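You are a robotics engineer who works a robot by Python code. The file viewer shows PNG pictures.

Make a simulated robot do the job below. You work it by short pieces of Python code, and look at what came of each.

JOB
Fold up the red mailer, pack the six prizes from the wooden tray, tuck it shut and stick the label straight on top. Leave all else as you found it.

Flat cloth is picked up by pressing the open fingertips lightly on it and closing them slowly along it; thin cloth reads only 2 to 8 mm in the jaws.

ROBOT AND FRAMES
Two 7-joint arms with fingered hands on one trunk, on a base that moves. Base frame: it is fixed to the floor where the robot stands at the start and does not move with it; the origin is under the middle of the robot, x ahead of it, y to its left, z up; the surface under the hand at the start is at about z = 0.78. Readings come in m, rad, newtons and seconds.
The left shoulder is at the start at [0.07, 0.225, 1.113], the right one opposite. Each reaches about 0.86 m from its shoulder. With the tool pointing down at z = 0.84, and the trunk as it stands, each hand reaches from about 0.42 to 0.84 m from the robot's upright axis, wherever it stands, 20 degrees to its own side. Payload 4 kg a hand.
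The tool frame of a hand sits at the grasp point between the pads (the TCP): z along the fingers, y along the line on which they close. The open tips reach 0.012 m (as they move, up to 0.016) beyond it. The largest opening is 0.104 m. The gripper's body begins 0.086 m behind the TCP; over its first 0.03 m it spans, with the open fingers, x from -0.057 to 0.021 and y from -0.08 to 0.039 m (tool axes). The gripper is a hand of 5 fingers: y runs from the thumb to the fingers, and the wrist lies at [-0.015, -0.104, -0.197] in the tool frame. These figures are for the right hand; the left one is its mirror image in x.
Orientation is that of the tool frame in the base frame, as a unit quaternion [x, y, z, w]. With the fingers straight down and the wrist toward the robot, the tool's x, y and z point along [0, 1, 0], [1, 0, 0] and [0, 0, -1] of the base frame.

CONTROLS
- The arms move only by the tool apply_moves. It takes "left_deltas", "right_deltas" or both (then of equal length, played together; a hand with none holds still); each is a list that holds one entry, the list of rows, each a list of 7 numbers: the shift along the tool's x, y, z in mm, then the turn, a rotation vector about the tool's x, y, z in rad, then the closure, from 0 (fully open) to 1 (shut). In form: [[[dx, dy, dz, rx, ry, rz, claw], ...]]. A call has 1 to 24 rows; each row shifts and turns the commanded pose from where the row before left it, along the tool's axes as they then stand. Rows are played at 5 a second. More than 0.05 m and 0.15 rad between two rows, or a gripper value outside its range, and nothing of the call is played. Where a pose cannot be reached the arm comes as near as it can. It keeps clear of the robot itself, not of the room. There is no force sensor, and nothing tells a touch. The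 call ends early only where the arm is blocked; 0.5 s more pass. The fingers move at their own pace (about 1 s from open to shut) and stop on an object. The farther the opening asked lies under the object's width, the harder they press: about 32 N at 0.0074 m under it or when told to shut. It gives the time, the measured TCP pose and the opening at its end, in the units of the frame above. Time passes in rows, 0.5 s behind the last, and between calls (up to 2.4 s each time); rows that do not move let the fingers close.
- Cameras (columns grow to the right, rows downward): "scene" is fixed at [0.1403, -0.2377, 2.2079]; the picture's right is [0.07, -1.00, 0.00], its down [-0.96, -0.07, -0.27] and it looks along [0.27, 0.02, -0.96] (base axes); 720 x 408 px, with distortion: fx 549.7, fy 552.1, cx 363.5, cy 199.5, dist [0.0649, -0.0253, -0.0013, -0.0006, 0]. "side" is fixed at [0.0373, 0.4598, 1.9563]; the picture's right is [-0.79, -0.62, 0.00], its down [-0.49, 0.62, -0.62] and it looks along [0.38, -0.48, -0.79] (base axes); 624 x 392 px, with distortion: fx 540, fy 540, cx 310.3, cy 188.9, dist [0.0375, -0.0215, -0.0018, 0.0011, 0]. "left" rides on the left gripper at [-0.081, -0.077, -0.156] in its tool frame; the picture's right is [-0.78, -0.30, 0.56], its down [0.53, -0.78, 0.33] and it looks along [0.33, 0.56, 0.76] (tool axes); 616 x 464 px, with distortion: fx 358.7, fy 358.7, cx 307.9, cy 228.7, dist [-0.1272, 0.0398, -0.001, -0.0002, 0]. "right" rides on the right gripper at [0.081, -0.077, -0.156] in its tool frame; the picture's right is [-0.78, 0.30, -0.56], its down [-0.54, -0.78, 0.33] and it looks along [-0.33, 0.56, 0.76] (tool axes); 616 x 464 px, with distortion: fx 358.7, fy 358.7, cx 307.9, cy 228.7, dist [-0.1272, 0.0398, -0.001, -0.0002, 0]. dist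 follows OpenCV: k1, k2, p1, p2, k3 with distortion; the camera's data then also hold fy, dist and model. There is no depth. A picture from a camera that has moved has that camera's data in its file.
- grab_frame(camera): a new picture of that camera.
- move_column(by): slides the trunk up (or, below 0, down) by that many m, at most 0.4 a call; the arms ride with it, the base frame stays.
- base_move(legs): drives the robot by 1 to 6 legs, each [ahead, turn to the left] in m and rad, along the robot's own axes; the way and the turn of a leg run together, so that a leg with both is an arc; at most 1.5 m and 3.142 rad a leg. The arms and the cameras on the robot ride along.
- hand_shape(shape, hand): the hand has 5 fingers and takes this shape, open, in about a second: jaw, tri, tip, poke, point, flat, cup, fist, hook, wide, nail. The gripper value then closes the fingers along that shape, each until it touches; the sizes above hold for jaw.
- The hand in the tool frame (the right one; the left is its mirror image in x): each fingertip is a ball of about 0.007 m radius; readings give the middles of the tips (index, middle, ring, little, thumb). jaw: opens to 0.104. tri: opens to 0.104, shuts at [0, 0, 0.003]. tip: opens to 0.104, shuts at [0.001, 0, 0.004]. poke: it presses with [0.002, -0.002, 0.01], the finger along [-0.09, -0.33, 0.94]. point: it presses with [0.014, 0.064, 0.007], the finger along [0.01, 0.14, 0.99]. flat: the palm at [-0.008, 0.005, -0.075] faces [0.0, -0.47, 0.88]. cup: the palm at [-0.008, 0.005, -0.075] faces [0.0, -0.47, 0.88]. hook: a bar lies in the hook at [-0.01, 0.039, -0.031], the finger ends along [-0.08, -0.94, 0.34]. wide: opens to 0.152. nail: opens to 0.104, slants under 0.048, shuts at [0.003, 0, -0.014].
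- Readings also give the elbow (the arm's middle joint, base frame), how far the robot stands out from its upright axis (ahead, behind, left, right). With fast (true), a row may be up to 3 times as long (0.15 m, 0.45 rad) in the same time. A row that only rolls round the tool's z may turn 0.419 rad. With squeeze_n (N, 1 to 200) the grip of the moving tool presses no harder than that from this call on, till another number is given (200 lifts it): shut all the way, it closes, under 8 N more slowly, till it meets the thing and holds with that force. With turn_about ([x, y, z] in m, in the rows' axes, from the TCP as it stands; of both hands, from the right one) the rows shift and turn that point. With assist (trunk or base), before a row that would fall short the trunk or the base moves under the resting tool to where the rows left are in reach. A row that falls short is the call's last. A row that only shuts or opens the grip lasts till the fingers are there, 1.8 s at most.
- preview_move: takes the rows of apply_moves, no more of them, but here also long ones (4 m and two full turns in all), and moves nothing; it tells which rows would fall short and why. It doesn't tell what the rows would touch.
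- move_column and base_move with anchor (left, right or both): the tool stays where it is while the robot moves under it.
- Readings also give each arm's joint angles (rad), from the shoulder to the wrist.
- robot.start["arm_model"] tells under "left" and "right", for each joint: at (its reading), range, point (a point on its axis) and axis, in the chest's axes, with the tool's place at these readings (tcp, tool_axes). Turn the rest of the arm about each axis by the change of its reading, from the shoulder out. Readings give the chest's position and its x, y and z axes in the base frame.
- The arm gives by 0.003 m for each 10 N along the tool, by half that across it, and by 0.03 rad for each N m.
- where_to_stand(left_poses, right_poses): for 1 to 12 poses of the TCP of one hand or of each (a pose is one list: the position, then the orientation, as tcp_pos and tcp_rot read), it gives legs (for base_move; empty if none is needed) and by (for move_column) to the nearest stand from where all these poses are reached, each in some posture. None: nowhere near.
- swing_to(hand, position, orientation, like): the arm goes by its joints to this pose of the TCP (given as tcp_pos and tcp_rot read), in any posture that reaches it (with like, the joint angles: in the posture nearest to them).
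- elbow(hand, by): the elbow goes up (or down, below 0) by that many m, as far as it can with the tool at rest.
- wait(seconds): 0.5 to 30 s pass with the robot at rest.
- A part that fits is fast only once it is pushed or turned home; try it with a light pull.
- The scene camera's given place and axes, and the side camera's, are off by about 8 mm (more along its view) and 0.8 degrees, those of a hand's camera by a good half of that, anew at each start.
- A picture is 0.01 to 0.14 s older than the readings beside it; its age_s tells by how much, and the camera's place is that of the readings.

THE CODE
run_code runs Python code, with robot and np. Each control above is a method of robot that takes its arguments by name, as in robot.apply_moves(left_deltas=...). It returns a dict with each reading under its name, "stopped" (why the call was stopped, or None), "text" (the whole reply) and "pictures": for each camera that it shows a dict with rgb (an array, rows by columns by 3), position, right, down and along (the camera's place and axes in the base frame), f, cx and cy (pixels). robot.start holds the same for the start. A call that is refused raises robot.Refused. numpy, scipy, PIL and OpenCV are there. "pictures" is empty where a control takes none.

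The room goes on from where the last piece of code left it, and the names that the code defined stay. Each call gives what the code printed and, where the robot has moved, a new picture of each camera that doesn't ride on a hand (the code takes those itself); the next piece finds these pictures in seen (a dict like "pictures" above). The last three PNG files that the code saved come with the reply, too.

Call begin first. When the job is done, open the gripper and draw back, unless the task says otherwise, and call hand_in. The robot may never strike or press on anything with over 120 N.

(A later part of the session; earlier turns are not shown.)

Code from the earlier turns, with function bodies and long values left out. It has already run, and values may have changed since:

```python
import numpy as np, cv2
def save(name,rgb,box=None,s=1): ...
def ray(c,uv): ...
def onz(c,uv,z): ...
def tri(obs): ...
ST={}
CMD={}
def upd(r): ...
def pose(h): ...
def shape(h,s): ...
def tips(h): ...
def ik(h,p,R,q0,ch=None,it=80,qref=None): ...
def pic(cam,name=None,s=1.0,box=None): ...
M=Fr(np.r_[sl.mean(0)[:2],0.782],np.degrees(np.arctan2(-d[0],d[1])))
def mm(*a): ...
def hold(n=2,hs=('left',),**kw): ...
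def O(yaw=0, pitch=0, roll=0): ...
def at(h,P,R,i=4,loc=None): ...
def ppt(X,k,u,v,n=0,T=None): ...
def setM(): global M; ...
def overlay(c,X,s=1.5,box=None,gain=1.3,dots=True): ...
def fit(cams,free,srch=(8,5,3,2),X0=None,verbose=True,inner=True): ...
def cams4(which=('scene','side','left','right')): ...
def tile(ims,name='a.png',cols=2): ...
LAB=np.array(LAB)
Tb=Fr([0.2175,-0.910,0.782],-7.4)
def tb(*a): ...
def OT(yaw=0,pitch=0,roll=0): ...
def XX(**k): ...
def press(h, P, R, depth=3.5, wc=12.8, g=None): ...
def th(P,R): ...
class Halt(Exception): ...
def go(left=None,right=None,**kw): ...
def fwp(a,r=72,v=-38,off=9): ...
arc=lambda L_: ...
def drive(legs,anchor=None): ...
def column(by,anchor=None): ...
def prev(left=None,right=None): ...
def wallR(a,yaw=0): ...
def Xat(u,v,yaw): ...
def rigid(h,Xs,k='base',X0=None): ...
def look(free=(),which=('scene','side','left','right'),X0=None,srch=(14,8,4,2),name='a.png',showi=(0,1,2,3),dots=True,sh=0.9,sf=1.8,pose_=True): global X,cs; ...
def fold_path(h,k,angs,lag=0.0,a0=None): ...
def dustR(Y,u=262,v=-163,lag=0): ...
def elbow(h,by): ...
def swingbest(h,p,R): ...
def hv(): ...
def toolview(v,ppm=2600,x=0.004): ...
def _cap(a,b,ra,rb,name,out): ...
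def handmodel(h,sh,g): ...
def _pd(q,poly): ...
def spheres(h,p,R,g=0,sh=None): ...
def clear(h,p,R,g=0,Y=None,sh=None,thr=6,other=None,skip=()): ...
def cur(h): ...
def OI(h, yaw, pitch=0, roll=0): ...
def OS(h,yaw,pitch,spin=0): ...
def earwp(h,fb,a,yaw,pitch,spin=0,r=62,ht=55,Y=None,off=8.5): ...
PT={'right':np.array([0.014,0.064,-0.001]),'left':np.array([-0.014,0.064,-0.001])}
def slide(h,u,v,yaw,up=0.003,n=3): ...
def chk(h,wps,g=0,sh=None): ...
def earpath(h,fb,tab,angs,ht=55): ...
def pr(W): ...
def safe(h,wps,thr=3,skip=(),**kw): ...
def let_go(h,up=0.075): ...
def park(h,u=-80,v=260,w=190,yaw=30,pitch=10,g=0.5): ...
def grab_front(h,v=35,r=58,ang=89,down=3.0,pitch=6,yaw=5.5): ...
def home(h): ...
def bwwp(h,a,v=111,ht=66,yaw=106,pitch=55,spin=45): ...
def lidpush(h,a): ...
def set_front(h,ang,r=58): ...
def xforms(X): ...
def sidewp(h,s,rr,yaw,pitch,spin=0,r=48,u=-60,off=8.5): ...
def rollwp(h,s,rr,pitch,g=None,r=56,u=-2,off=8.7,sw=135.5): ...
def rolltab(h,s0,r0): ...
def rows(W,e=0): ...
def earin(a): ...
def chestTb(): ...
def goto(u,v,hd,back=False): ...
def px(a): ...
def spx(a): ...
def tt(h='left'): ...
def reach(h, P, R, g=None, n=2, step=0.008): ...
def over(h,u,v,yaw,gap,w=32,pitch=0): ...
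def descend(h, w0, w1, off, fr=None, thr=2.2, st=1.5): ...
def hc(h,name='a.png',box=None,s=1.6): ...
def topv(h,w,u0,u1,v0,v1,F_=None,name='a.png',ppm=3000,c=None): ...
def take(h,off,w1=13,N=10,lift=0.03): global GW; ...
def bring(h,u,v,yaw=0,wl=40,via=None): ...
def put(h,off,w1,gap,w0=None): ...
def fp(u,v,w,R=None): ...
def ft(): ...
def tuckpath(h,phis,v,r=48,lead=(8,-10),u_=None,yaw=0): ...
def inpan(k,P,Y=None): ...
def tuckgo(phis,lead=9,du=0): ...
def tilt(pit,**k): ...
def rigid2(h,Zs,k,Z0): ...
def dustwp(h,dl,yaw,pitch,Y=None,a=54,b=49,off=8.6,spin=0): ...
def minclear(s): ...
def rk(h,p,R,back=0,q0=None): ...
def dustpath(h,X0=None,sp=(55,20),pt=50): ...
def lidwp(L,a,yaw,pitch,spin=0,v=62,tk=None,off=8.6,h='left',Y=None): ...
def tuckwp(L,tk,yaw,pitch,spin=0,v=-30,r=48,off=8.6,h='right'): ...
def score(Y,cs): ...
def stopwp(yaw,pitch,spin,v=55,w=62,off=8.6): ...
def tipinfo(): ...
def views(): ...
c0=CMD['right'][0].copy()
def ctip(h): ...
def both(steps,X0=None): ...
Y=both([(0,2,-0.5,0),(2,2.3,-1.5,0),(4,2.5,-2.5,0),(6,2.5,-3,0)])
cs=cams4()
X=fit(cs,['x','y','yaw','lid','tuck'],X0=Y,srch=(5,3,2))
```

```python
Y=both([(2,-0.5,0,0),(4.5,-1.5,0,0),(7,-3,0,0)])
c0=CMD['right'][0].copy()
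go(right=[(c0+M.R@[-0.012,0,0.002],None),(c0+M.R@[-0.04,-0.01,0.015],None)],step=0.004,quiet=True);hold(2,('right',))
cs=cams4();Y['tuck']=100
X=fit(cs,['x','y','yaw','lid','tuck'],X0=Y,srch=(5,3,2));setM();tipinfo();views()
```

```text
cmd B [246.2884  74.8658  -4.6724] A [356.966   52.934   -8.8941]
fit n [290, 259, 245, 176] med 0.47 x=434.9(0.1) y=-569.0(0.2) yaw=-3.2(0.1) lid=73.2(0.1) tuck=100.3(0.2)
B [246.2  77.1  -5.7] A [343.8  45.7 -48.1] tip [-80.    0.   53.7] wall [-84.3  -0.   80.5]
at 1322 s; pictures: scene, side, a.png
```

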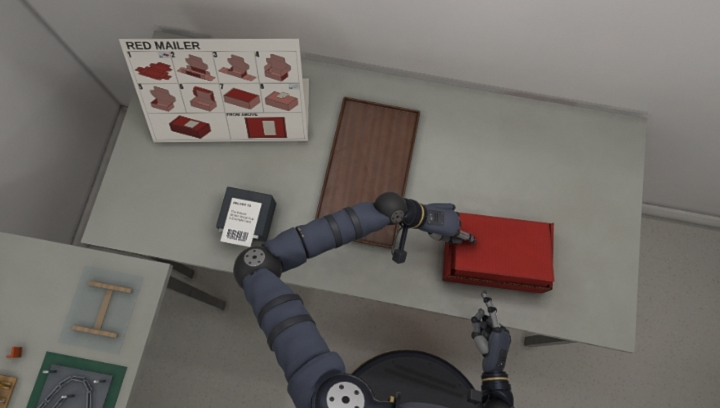

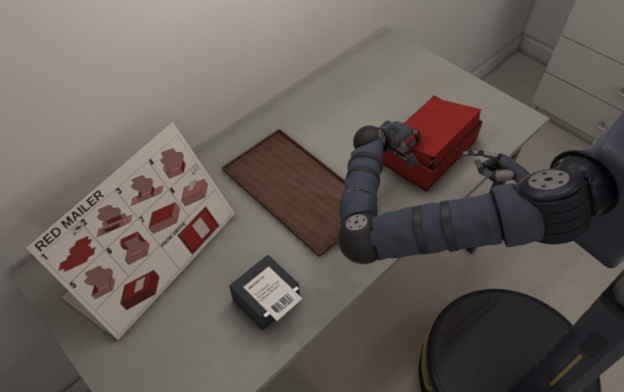

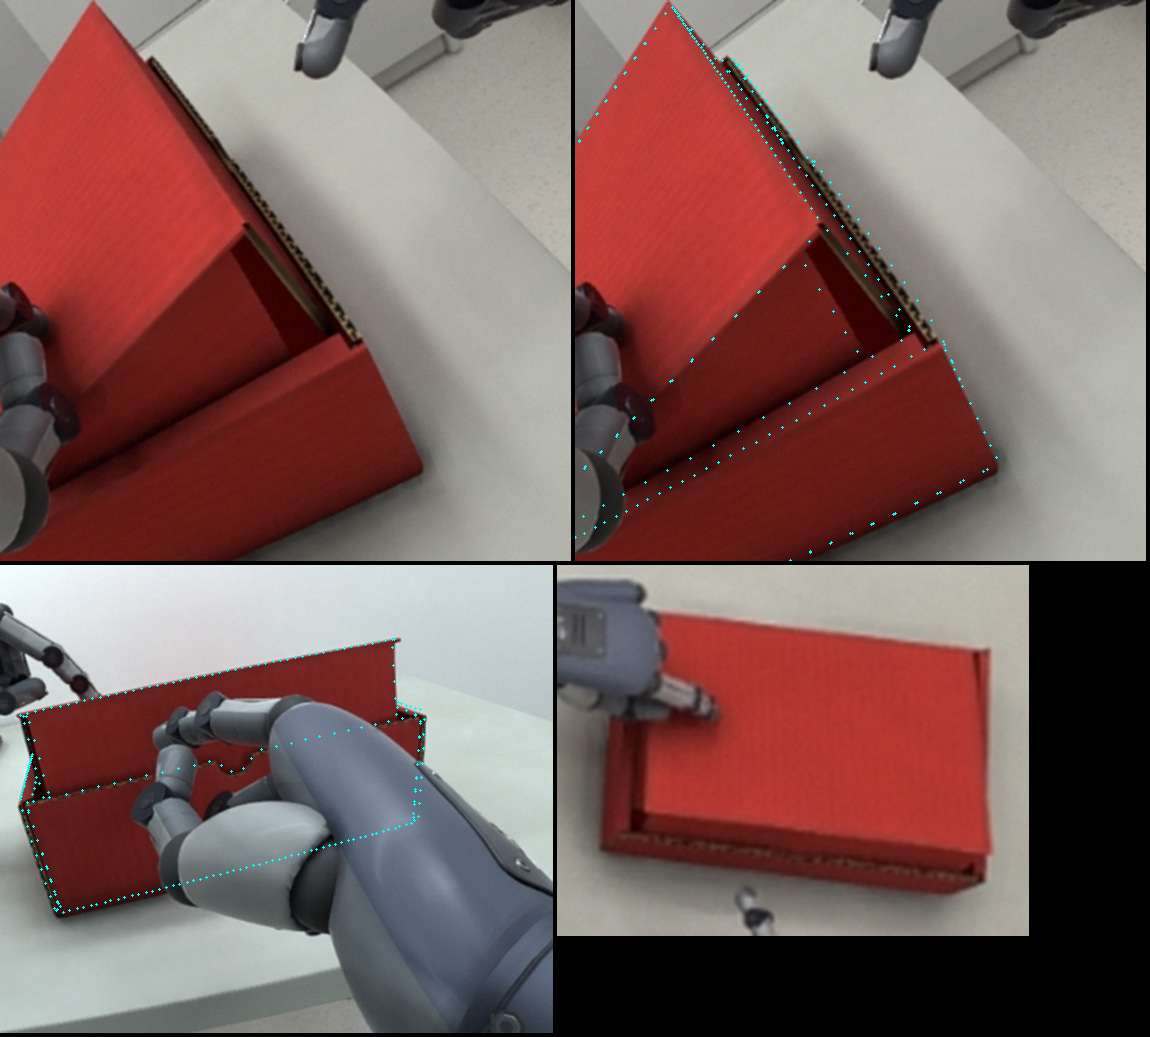

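```python
qB=inpan('lid',ctip('left'));print(qB)
WB=[]
for L,a in((76,85),(80,90),(84,95),(87,99),(89.5,102)):
    Y=XX(lid=L,tuck=100-(L-73)*0.6);WB.append((at('left',ppt(Y,'lid',164+a,qB[1]-(L-73)*0.4,qB[2]),CMD['left'][1],loc=PT['left']),None))
    print(clear('left',WB[-1][0],CMD['left'][1],0,Y,thr=5,skip=(('idxT','lid'),)),end='|')
go(left=WB,step=0.003,quiet=True);hold(2,('left',))
cs=cams4()
X=fit(cs,['x','y','yaw','lid'],X0=Y,srch=(5,3,2));setM();tipinfo();views();print((pose('left')[0]-CMD['left'][0])*1000)
```

```text
[245.9515  75.7435  -7.7235]
|||||fit n [342, 313, 315, 305] med 0.69 x=433.0(0.1) y=-568.8(0.1) yaw=-2.9(0.1) lid=89.4(0.1)
B [263.5  69.   -9. ] A [294.2  46.5 -41.2] tip [-78.7  -0.    8.7] wall [-84.3  -0.   80.5]
[ 0.4594 -0.2645  0.5329]
at 1326 s; pictures: scene, side, a.png
```

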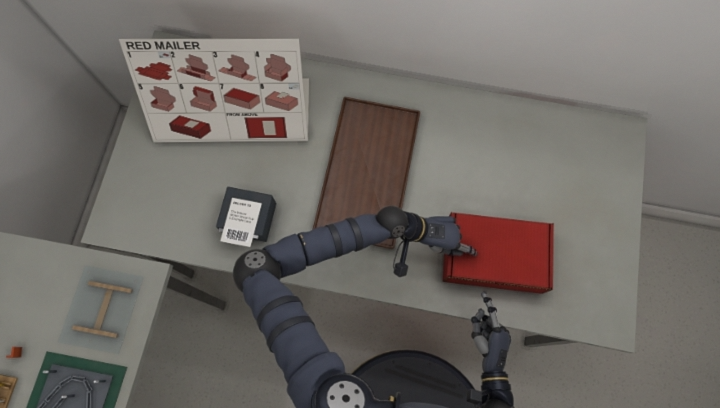

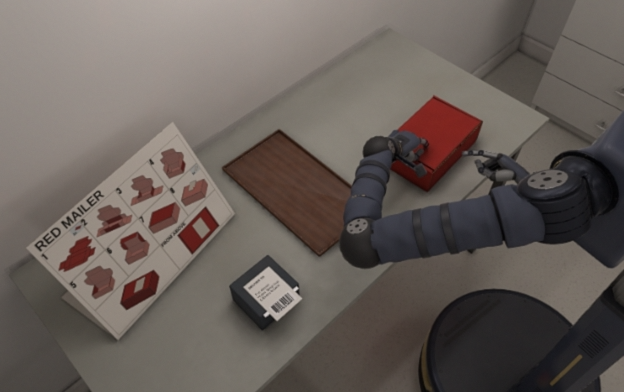

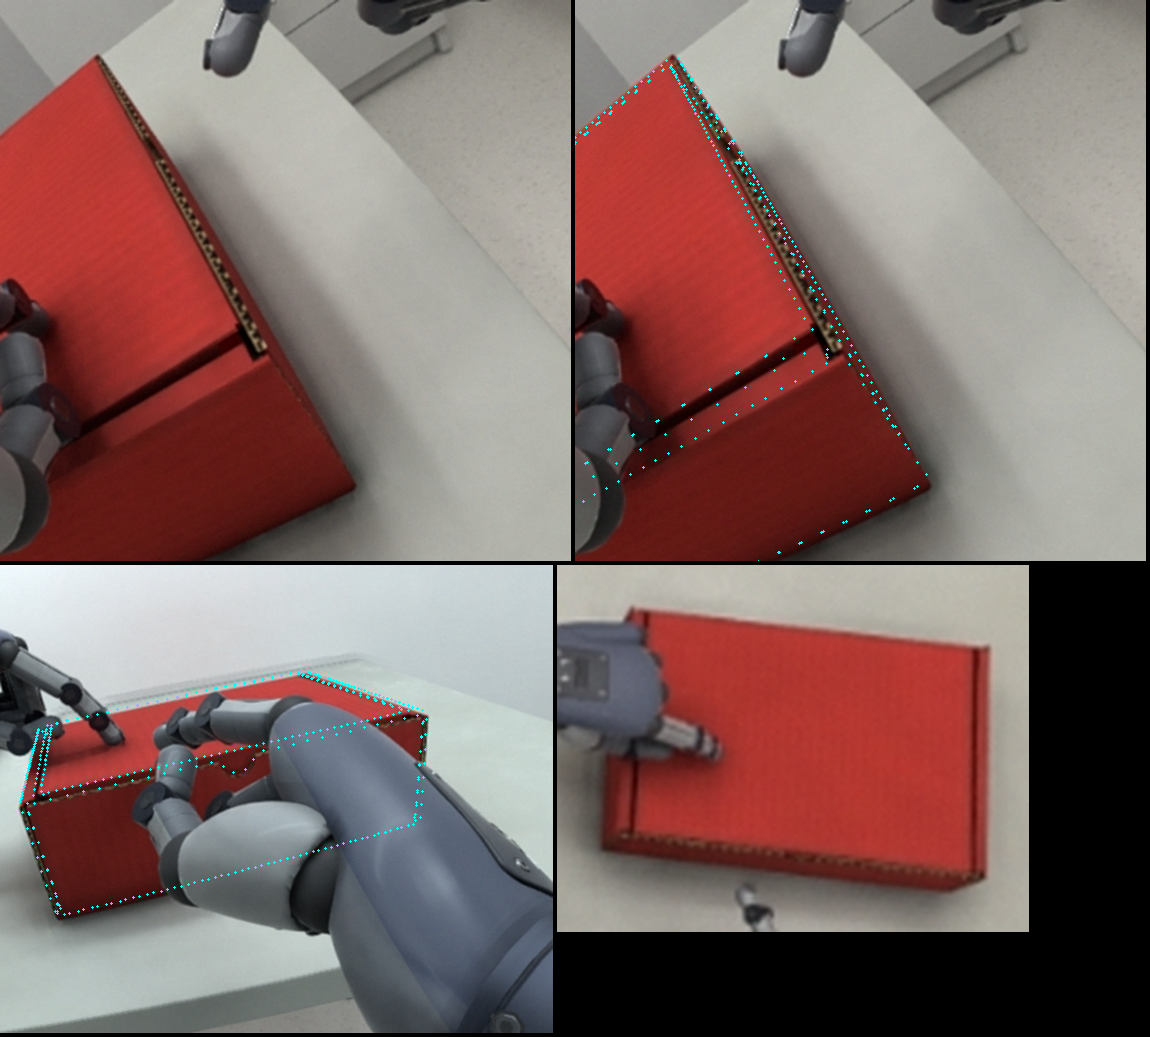

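```python
c0=CMD['left'][0].copy()
go(left=[(c0+[0,0,-0.0025],None)]*3,step=0.002,quiet=True);print((pose('left')[0]-CMD['left'][0])*1000,np.round(M.inv(tips('left')[0])*1000,1))
c1=pic('right')
go(left=[(c0+[0,0,0.006],None),(c0+[0,0,0.06],None)],step=0.005,quiet=True)
c2=pic('right');upd(robot.wait(seconds=8));c3=pic('right')
tile([overlay(c,X,1.5,(160,80,560,300),gain=1.5,dots=False) for c in (c1,c2,c3)]+[overlay(pic('left'),X,1.1,(200,60,616,420),gain=1.5,dots=False)])
```

```text
[-1.1406 -1.0645  1.1329] [-19.2  69.8  86.8]
at 1338 s; pictures: scene, side, a.png
```

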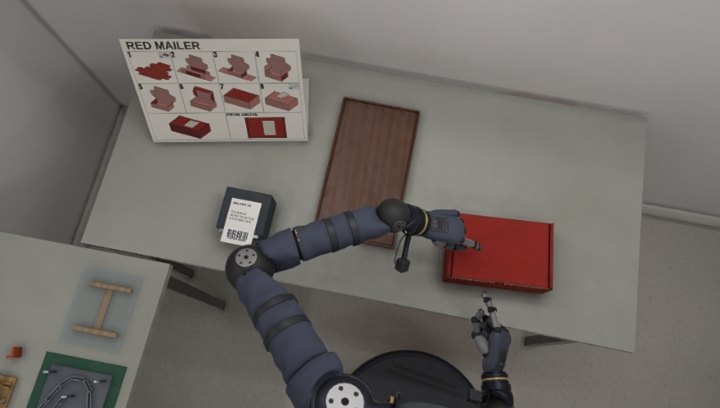

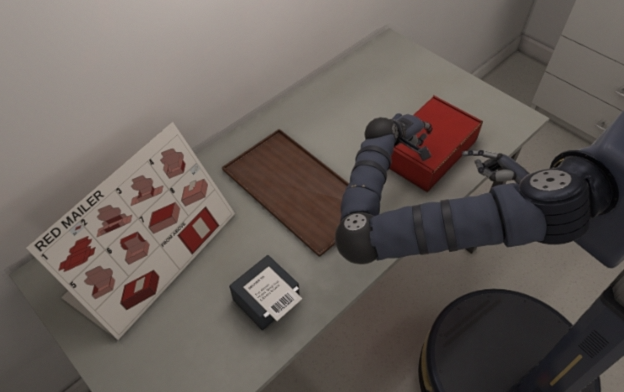

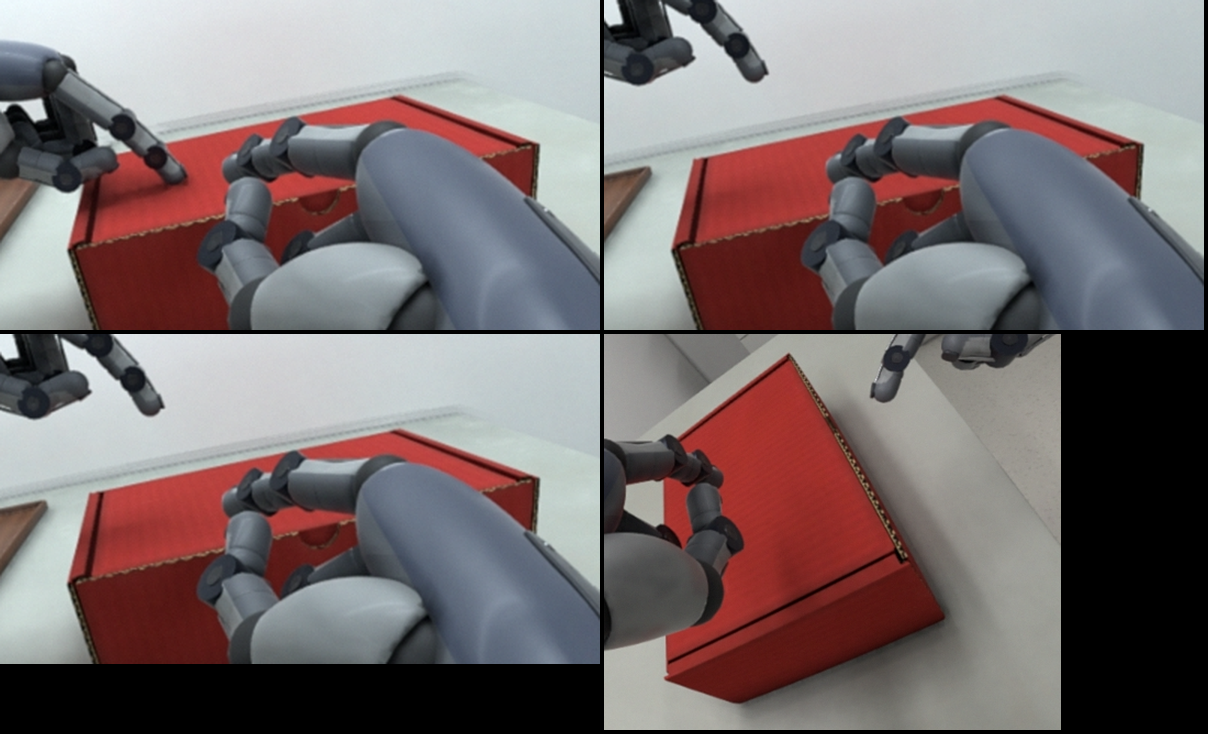

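```python
X.update(lid=90,tuck=90,dL=90,dR=90,bw=90,fw=89)
safe('right',[(CMD['right'][0]+M.R@[-0.02,-0.08,0.03],None),(mm(-120,-260,170),OS('right',45,45,20),0)])
go(left=[(mm(-10,230,190),OS('left',50,25,0),0)],quiet=True)
shape('left','jaw')
print(np.round(Tb.inv(LAB)*1000,1) if np.array(LAB).shape[-1]==3 else LAB)
go(left=[(tb(200,850,230),OT(10,35),0.5),(tb(300,1120,230),OT(-10,45),0.5)],quiet=True);hold(3,('left',))
c=pic('left');save('a.png',np.clip(c['rgb']*1.2,0,255).astype(np.uint8),None,2.0)
print(np.round(ST['left_joint angles'],2))
```

```text
left jaw [[-0.0062, 0.0595, 0.0023], [0.0104, 0.0559, 0.0053], [0.0268, 0.0521, 0.0019], [0.0422, 0.0463, -0.0146], [-0.0016, -0.0546, 0.0028]] 0.097
[[ 176.9 1053.7   72.8]
 [ 176.7  975.5   73. ]
 [  61.6  976.3   74.2]
 [  61.7 1053.5   71.5]]
[ 0.6   0.88  0.75  0.7  -1.72  1.15  1.8 ]
at 1352 s; pictures: scene, side, a.png
```

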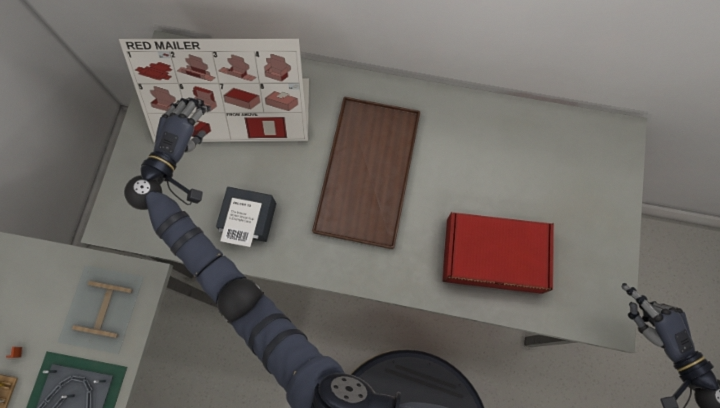

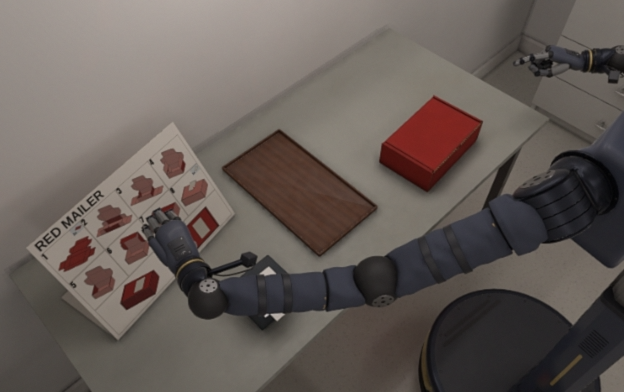

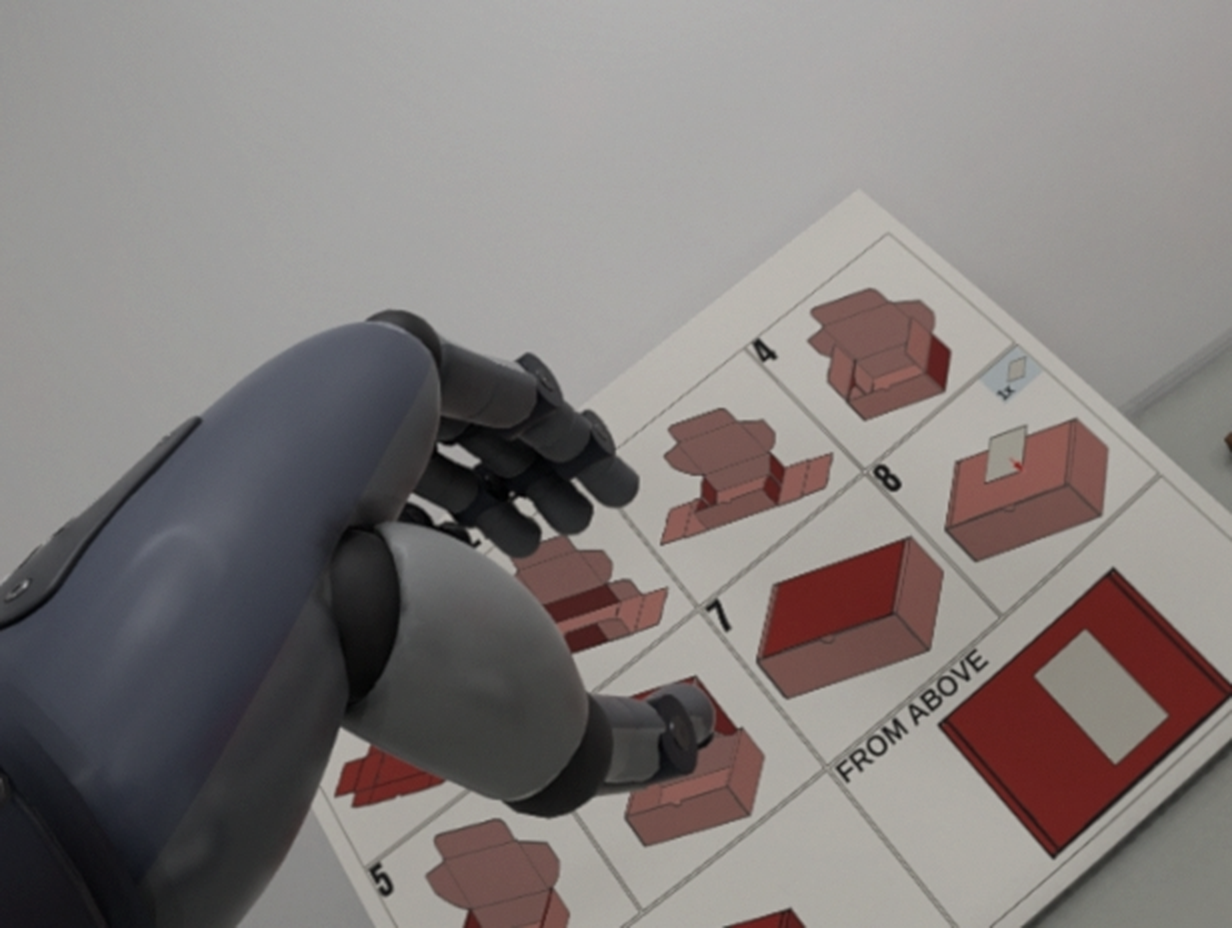

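```python
go(left=[(tb(290,1090,190),OT(-15,25),0.5)],quiet=True);hold(3,('left',))
c=pic('left');cc=c;save('a.png',np.clip(c['rgb']*1.2,0,255).astype(np.uint8),None,2.0)
```

```text
at 1354 s; pictures: scene, side, a.png
```

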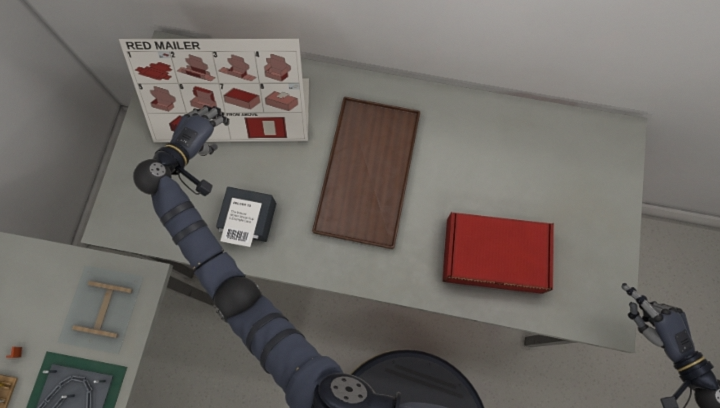

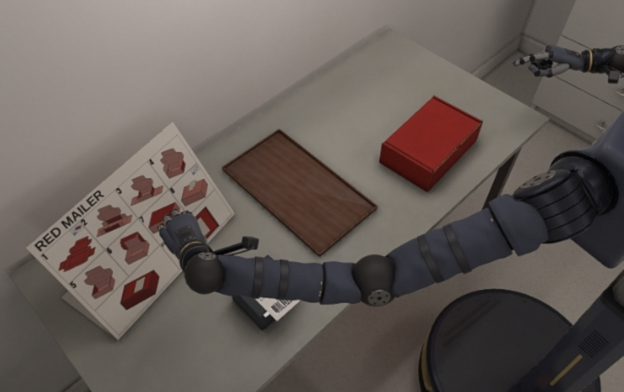

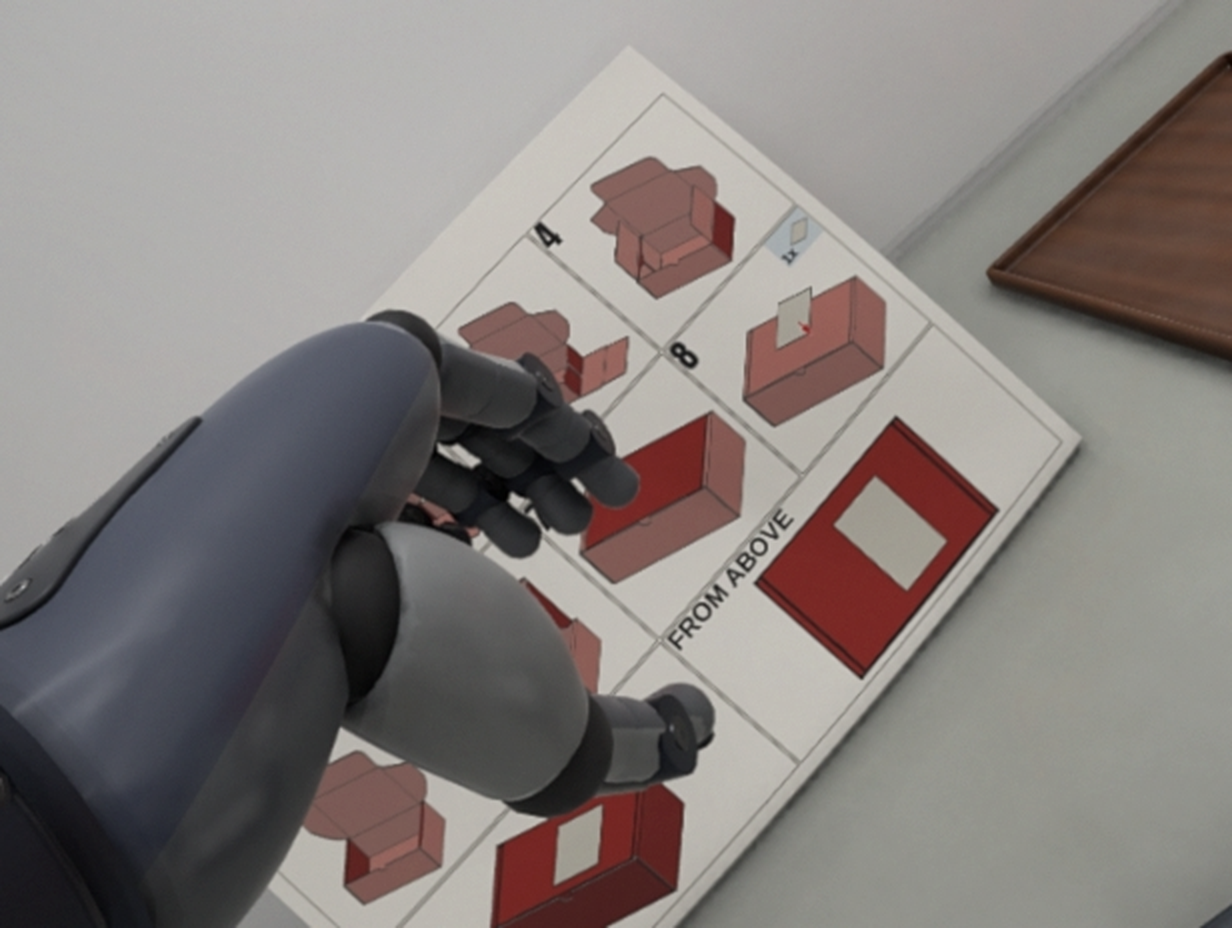

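```python
K=np.array([[358.7,0,307.9],[0,358.7,228.7],[0,0,1]]);Dd=np.array([-0.1272,0.0398,-0.001,-0.0002,0])
def und(p): return cv2.undistortPoints((np.array(p,np.float32)/2-0.25)[:,None],K,Dd)[:,0]
Hm=cv2.getPerspectiveTransform(und([(755,580),(895,417),(998,510),(862,678)]),np.float32([(83,128),(83,-128),(-83,-128),(-83,128)]))
print(np.round(cv2.perspectiveTransform(und([(834,524),(876,476),(946,540),(907,590)])[None],Hm)[0],1))
go(left=[(tb(150,1080,200),OT(-5,40),0.5),(tb(20,1040,150),OT(0,50),0.3)],quiet=True);hold(3,('left',))
c=pic('left');save('a.png',np.clip(c['rgb']*1.2,0,255).astype(np.uint8),None,2.0)
print(np.round(ST['left_joint angles'],2))
```

```text
[[ 56.4  18.5]
 [ 55.2 -57.8]
 [-56.6 -57.4]
 [-58.1  18.1]]
[-0.16  0.21  1.48  1.72 -1.54  1.32  1.93]
at 1357 s; pictures: scene, side, a.png
```

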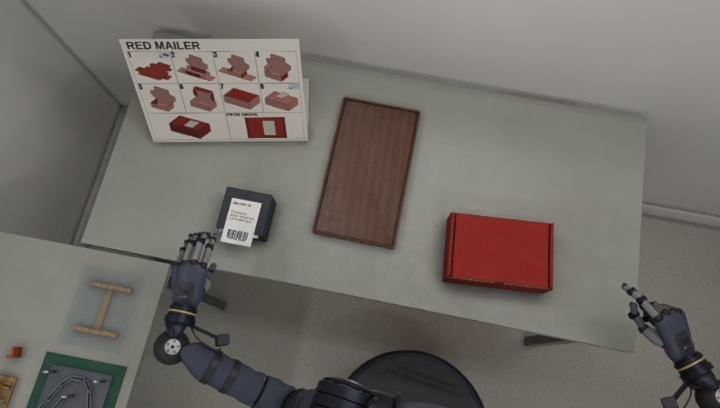

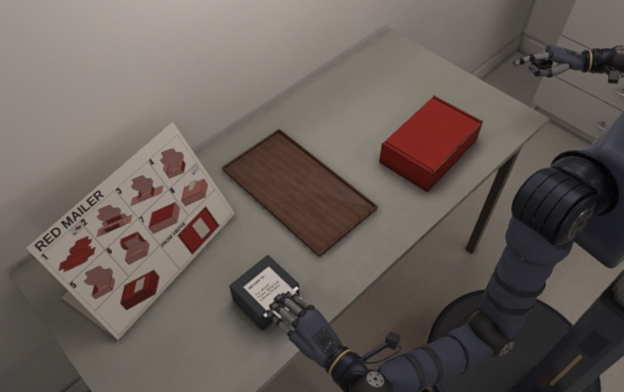

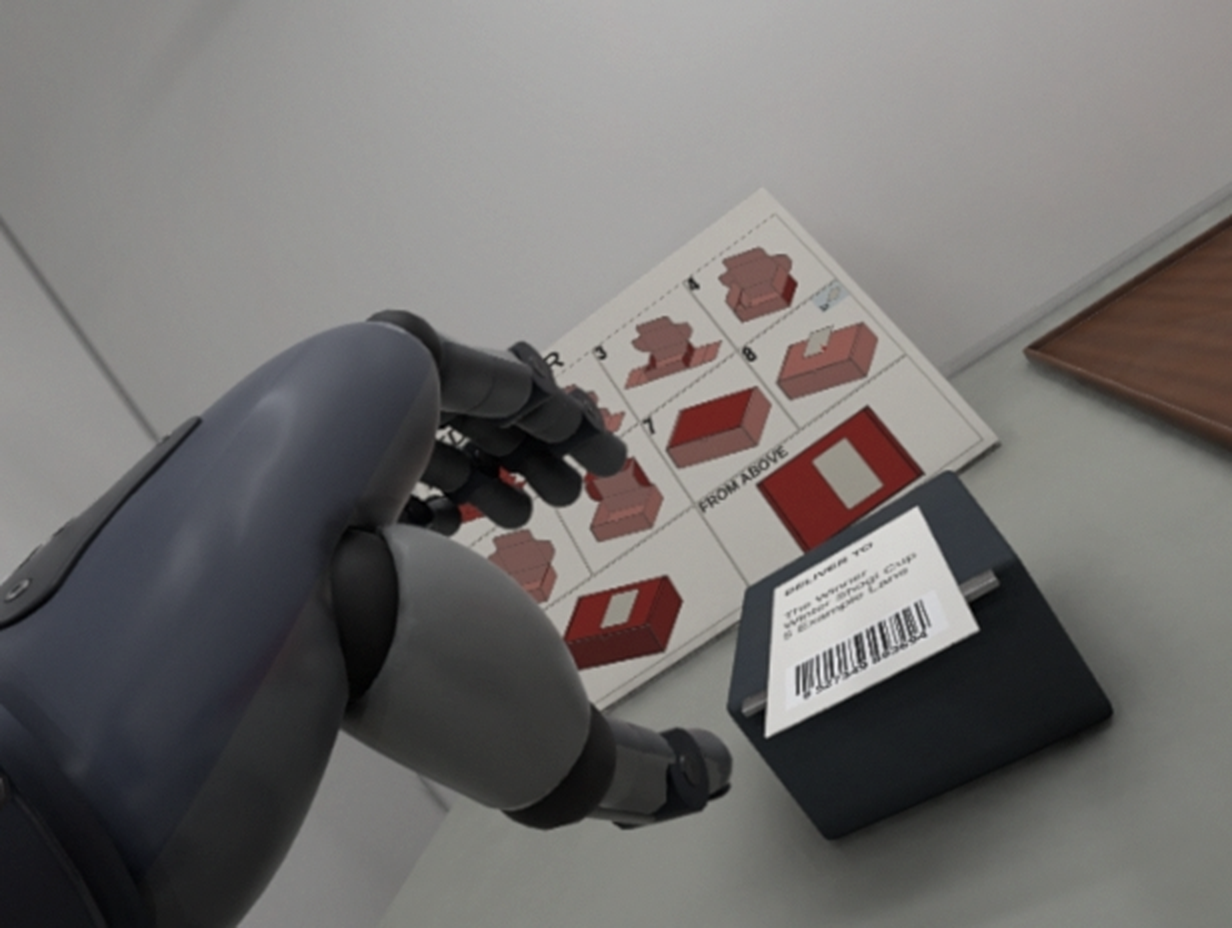

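```python
cA=c
pxA=np.array([(765,738),(978,630),(917,507),(774,590),(742,710),(998,578),(833,838),(1112,713)])/2-0.25
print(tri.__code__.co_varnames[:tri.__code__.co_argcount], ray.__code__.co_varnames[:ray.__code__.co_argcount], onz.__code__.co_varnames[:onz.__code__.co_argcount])
go(left=[(tb(60,1130,190),OT(-15,25),0.3),(tb(120,1130,170),OT(-25,15),0.3)],quiet=True);hold(3,('left',))
cB=pic('left');save('a.png',np.clip(cB['rgb']*1.2,0,255).astype(np.uint8),None,2.0)
print(np.round(ST['left_joint angles'],2),np.round(Tb.inv(ST['left_elbow'])*1000))
```

```text
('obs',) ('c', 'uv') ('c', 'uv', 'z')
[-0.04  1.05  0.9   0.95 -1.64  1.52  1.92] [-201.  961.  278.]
at 1360 s; pictures: scene, side, a.png
```

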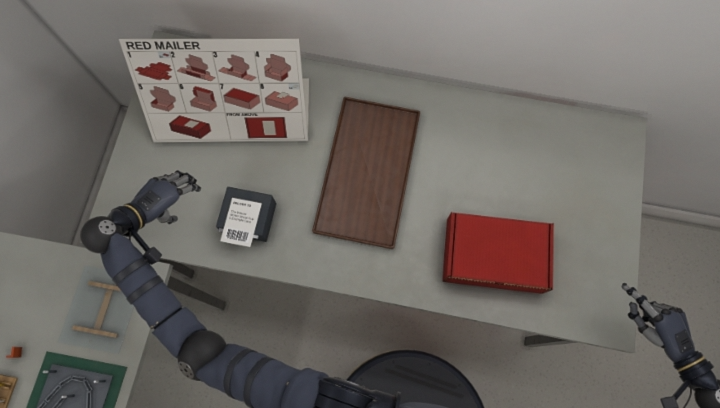

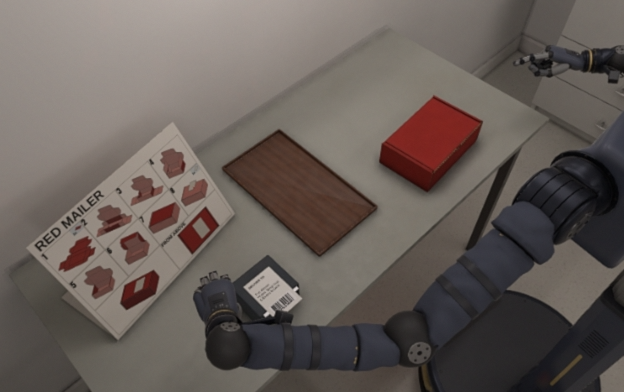

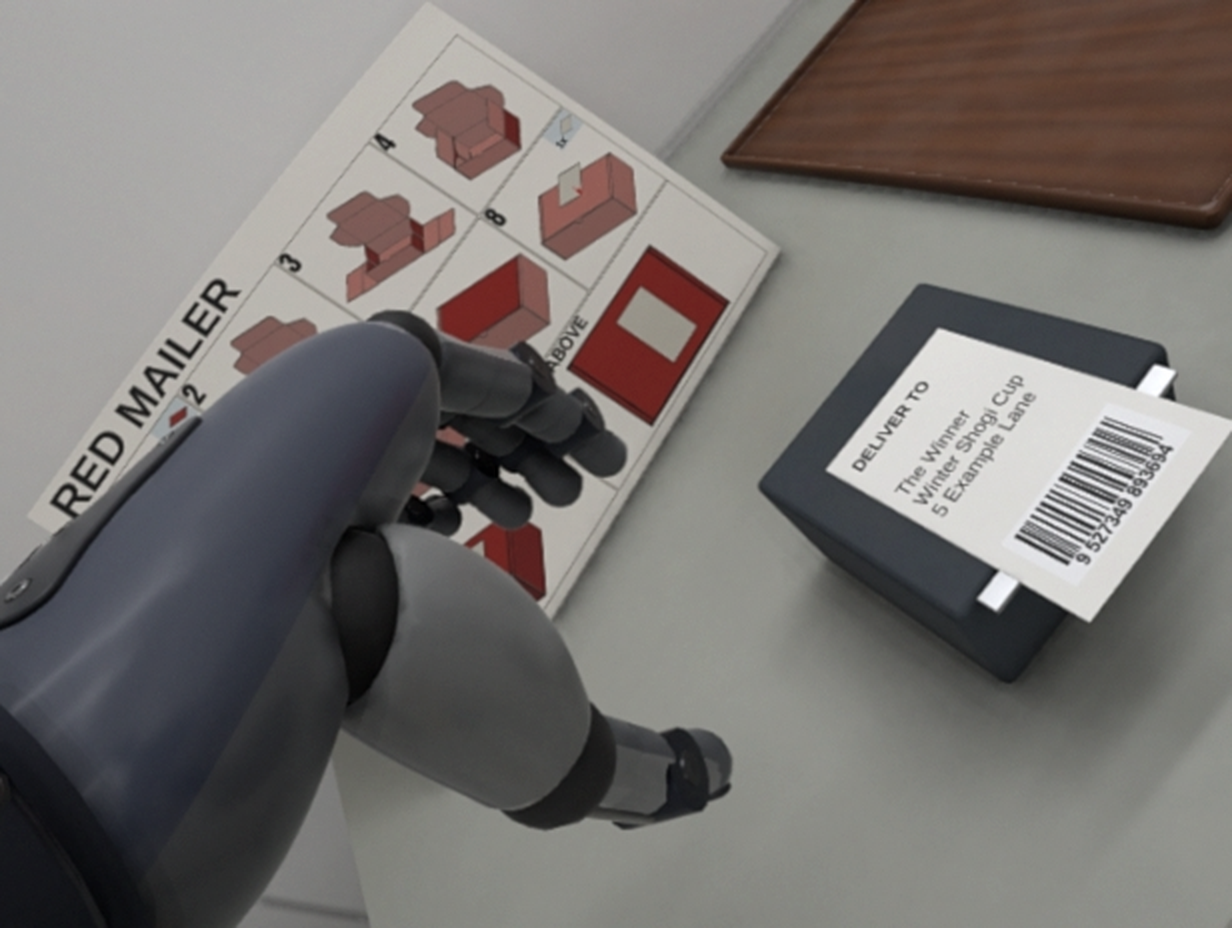

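```python
pxB=np.array([(1090,620),(1236,423),(938,329),(827,470),(998,612),(1177,371),(1013,683)])/2-0.25
for nm,a,b in zip(['NL','NR','FR','FL','barL','barR','botL'],pxA,pxB):
    r=tri([(cA,a),(cB,b)]);P=r[0] if isinstance(r,tuple) else r
    print(nm,np.round(Tb.inv(P)*1000,1),r[1] if isinstance(r,tuple) else '')
N,P,r=handmodel('left','jaw',1.0)
for n in ('thbT','thb1','thenar','palm','idxT','idx2','litT'):
    print(n,np.round(np.c_[P[N==n],r[N==n]]*1000)[::2].tolist())
# clearance of the pinching hand against the closed box for label tilt tau, pinch depth d
for tau in (8,12,16,20,25,30):
    d=14
    far=np.array([57.5,-20,84.0]);ax=np.array([np.cos(np.radians(tau)),0,-np.sin(np.radians(tau))])
    pin=far-ax*(115-d);R=O(0,97-tau);p=mm(*pin)-R@np.array([0,0,0.003])
    print(tau,np.round(pin),clear('left',p,R,1.0,thr=10,sh='jaw'),'| open',clear('left',p,R,0.88,thr=10,sh='jaw'))
```

```text
NL [  60.1 1052.    74.5] [array([ 0.2, -0.4]), array([0.1, 0.5])]
NR [ 60.7 976.2  73.8] [array([-0.2,  0.6]), array([ 0. , -0.5])]
FR [174.3 976.3  74.1] [array([-0.1,  0.4]), array([-0. , -0.3])]
FL [ 173.1 1052.2   75. ] [array([-0. ,  0.1]), array([-0., -0.])]
barL [  83.8 1063.8   74.3] [array([-0.3,  0.6]), array([-0. , -0.8])]
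barR [ 85.1 963.6  72.4] [array([-0.3,  0.9]), array([ 0. , -0.9])]
botL [  94.  1071.3   -0.3] [array([-0.5,  1. ]), array([-0.1, -1.1])]
thbT [[-2.0, -7.0, -19.0, 8.0], [-1.0, -7.0, -8.0, 8.0], [-0.0, -7.0, 3.0, 8.0]]
thb1 [[-5.0, -24.0, -50.0, 10.0], [-4.0, -17.0, -38.0, 9.0], [-3.0, -10.0, -25.0, 9.0]]
thenar [[-8.0, -24.0, -95.0, 13.0], [-6.0, -24.0, -72.0, 16.0], [-6.0, -24.0, -61.0, 14.0]]
palm [[-8.0, 30.0, -83.0, 11.0], [-6.0, 15.0, -89.0, 12.0], [-4.0, -1.0, -96.0, 13.0], [-2.0, -16.0, -102.0, 15.0], [-0.0, -32.0, -109.0, 16.0], [2.0, -47.0, -115.0, 17.0], [11.0, 26.0, -86.0, 12.0], [11.0, 11.0, -92.0, 13.0], [11.0, -3.0, -98.0, 14.0], [12.0, -18.0, -103.0, 15.0], [12.0, -32.0, -109.0, 16.0], [12.0, -47.0, -115.0, 17.0], [28.0, 20.0, -86.0, 12.0], [26.0, 5.0, -93.0, 13.0], [24.0, -10.0, -99.0, 14.0], [23.0, -25.0, -105.0, 15.0], [21.0, -40.0, -112.0, 16.0], [45.0, 18.0, -83.0, 11.0], [42.0, 4.0, -90.0, 12.0], [38.0, -11.0, -97.0, 14.0], [35.0, -25.0, -104.0, 15.0], [32.0, -40.0, -111.0, 16.0]]
idxT [[-6.0, 9.0, -10.0, 8.0], [-6.0, 6.0, 3.0, 7.0]]
idx2 [[-7.0, 19.0, -34.0, 8.0], [-6.0, 14.0, -22.0, 8.0], [-6.0, 9.0, -10.0, 8.0]]
litT [[44.0, 10.0, -28.0, 8.0], [43.0, 10.0, -17.0, 7.0]]
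8 [-43. -20.  98.] thb1/fw:-10 thb1/lid:-8 thb1/tuck:-8 thbT/lid:-1 thenar/fw:1 thbT/tuck:6 thenar/tuck:6 | open thb1/fw:-10 thb1/tuck:-10 thb1/lid:-9 thbT/lid:-9 thenar/fw:2 thbT/tuck:4 thenar/tuck:6
12 [-41. -20. 105.] thb1/fw:-1 thb1/lid:0 thb1/tuck:0 thenar/fw:2 thenar/lid:6 thenar/tuck:6 thbT/lid:7 | open thb1/fw:-5 thb1/lid:-5 thb1/tuck:-5 thbT/lid:-1 thenar/fw:2 thbT/tuck:7 thenar/lid:7
16 [-40. -20. 112.] thb1/fw:8 thb1/lid:8 thb1/tuck:8 thenar/fw:8 | open thb1/lid:3 thb1/tuck:3 thb1/fw:4 thenar/fw:6 thbT/lid:7 thenar/lid:9 thenar/tuck:9
20 [-37. -20. 119.]  | open 
25 [-34. -20. 127.]  | open 
30 [-30. -20. 134.]  | open
at 1360 s; pictures: none, as the robot has not moved
```

```python
Rp=OT(0,93);Pp=tb(72,1014,74)
def pl(p,R): 
    from scipy.spatial.transform import Rotation as Ro
    return [float(a) for a in np.r_[p,Ro.from_matrix(R).as_quat()]]
Rq=O(0,78);Pq=mm(-43,-20,110)
print(np.round(Tb.inv(ST['chest position'])*1000),ST['robot x, y, heading'],ST['trunk travel left (down, up)'])
def sols(h,p,R,shift=(0,0,0),n=25):
    rng=np.random.default_rng(0);out=[];rg=np.array(robot.start['arm_model'][h]['range'])
    for i in range(n):
        q0=rg[:,0]+(rg[:,1]-rg[:,0])*(0.2+0.6*rng.random(7))
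        q,e,m,J=ik(h,p-Tb.R@(np.array(shift)/1000),R,q0)
        if e<0.002: out.append((round(float(m),2),np.round(q,1).tolist(),np.round(Tb.inv(J[3])*1000+shift).tolist()))
    return sorted(out,reverse=True)[:3]
for sh in((0,0,0),(-100,0,-100),(-150,100,-150),(-200,100,-200)):
    print(sh)
    for s in sols('left',Pp,Rp,sh,14): print('  pick',s)
    for s in sols('left',Pq,Rq,sh,14): print('  put ',s)
```

```text
[-342.  458.  431.] [-0.064, -0.4116, -0.259] [-0.708, 0.232]
(0, 0, 0)
  pick (0.5, [-0.2, 0.4, 0.8, 0.8, -0.2, 1.5, 0.8], [-263.0, 815.0, 133.0])
  pick (0.5, [-0.2, 0.4, 0.8, 0.8, -0.2, 1.5, 0.7], [-267.0, 820.0, 135.0])
  pick (0.5, [-0.2, 0.4, 0.7, 0.8, -0.1, 1.5, 0.7], [-273.0, 828.0, 140.0])
  put  (0.37, [0.2, -0.0, -1.2, 1.3, -1.8, -1.5, 1.8], [-168.0, 634.0, 111.0])
  put  (0.37, [0.2, -0.0, -1.2, 1.3, -1.8, -1.5, 1.8], [-169.0, 634.0, 111.0])
  put  (0.37, [0.2, -0.0, -1.2, 1.3, -1.8, -1.5, 1.8], [-169.0, 634.0, 111.0])
(-100, 0, -100)
  pick (0.9, [-0.2, 0.5, 0.6, 1.1, -0.0, 1.1, 0.7], [-354.0, 846.0, 49.0])
  pick (0.79, [-0.1, 0.4, 0.8, 1.1, -0.3, 1.1, 0.9], [-329.0, 811.0, 31.0])
  pick (0.76, [-0.0, 0.4, 0.9, 1.1, -0.4, 1.2, 0.9], [-318.0, 800.0, 26.0])
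  put  (0.4, [0.5, -0.0, -1.1, 1.5, -1.6, -1.3, 1.6], [-191.0, 633.0, 40.0])
  put  (0.4, [0.5, -0.0, -1.1, 1.5, -1.6, -1.3, 1.6], [-192.0, 633.0, 40.0])
  put  (0.4, [0.5, -0.0, -1.1, 1.5, -1.6, -1.3, 1.6], [-192.0, 633.0, 40.0])
(-150, 100, -150)
  pick (0.84, [-0.2, 0.4, 0.5, 1.5, 0.1, 0.8, 0.5], [-410.0, 923.0, -13.0])
  pick (0.72, [-0.2, 1.1, -0.3, 1.5, 1.3, 1.3, -0.2], [-373.0, 1068.0, 134.0])
  pick (0.66, [-0.1, 0.3, 0.7, 1.5, -0.3, 0.8, 0.8], [-385.0, 868.0, -36.0])
  put  (0.13, [0.8, -0.3, -1.3, 1.0, -1.3, -1.4, 1.7], [-180.0, 637.0, 68.0])
  put  (0.13, [0.8, -0.3, -1.3, 1.0, -1.3, -1.4, 1.7], [-180.0, 637.0, 68.0])
  put  (0.13, [0.8, -0.3, -1.3, 1.0, -1.3, -1.4, 1.7], [-180.0, 637.0, 68.0])
(-200, 100, -200)
  pick (0.93, [-0.1, 0.5, 0.4, 1.5, 0.2, 0.6, 0.4], [-418.0, 944.0, -51.0])
  pick (0.79, [0.0, 1.2, -0.5, 1.5, 1.4, 1.2, -0.2], [-386.0, 1076.0, 112.0])
  pick (0.71, [0.1, 0.3, 0.6, 1.5, -0.4, 0.7, 0.9], [-388.0, 877.0, -78.0])
  put  (0.12, [1.0, -0.3, -1.3, 0.9, -1.2, -1.4, 1.7], [-197.0, 631.0, 62.0])
  put  (0.12, [1.0, -0.3, -1.3, 0.9, -1.2, -1.4, 1.7], [-197.0, 631.0, 62.0])
  put  (0.12, [1.0, -0.3, -1.3, 0.9, -1.2, -1.4, 1.7], [-197.0, 631.0, 62.0])
at 1360 s; pictures: none, as the robot has not moved
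```

```python
go(left=[(tb(100,1030,250),OT(-5,55),0.3)],right=[(mm(-80,-280,280),None)],quiet=True)
drive([[-0.11,0.0]]);column(-0.10)
shape('left','tri')
print(np.round(Tb.inv(pose('left')[0])*1000),np.round(Tb.inv(pose('right')[0])*1000),np.round(ST['left_joint angles'],2))
g0=1-30/104
W=[(tb(-10,1014,120),OT(0,80),g0),(tb(15,1014,76),Rp,g0)]
print(prev(left=W+[(Pp,Rp,g0)])[:300],clear('left',Pp,Rp,g0,thr=20))
safe('left',W)
offP=reach('left',tb(35,1014,74),Rp,g0)
print(offP*1000,tt(),np.round(ST['left_joint angles'],2),np.round(Tb.inv(ST['left_elbow'])*1000))
c=pic('left');save('a.png',np.clip(c['rgb']*1.3,0,255).astype(np.uint8),None,2.0)
```

```text
base None [-0.1653, -0.3817, -0.258] [-450.  473.  432.] -7.4
column None [-0.1691, -0.3829, 1.1172]
left tri [[-0.0083, 0.0555, 0.0039], [0.0093, 0.0581, 0.004], [0.0258, -0.0068, -0.0502], [0.0371, -0.0101, -0.055], [-0.0002, -0.0594, 0.001]] 0.0967
[  -9. 1044.  152.] [  4.  95. 179.] [-0.07  0.38  1.31  1.77 -1.56  1.23  2.14]
every row is in reach
left fingertips at the last pose, as now bent (base frame): [[0.419, 0.076, 0.911], [0.421, 0.093, 0.915], [0.371, 0.116, 0.846], [0.367, 0.128, 0.843], [0.423, 0.083, 0.796]] 
[1.7911 2.0797 1.36  ] [  38.4 1006.    96.3   37.8 1023.9   96.1   39.5 1015.    50.7] [ 0.28  0.14  1.43  1.25 -1.09  1.43  1.26] [-253.  743.   22.]
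at 1372 s; pictures: scene, side, a.png
```

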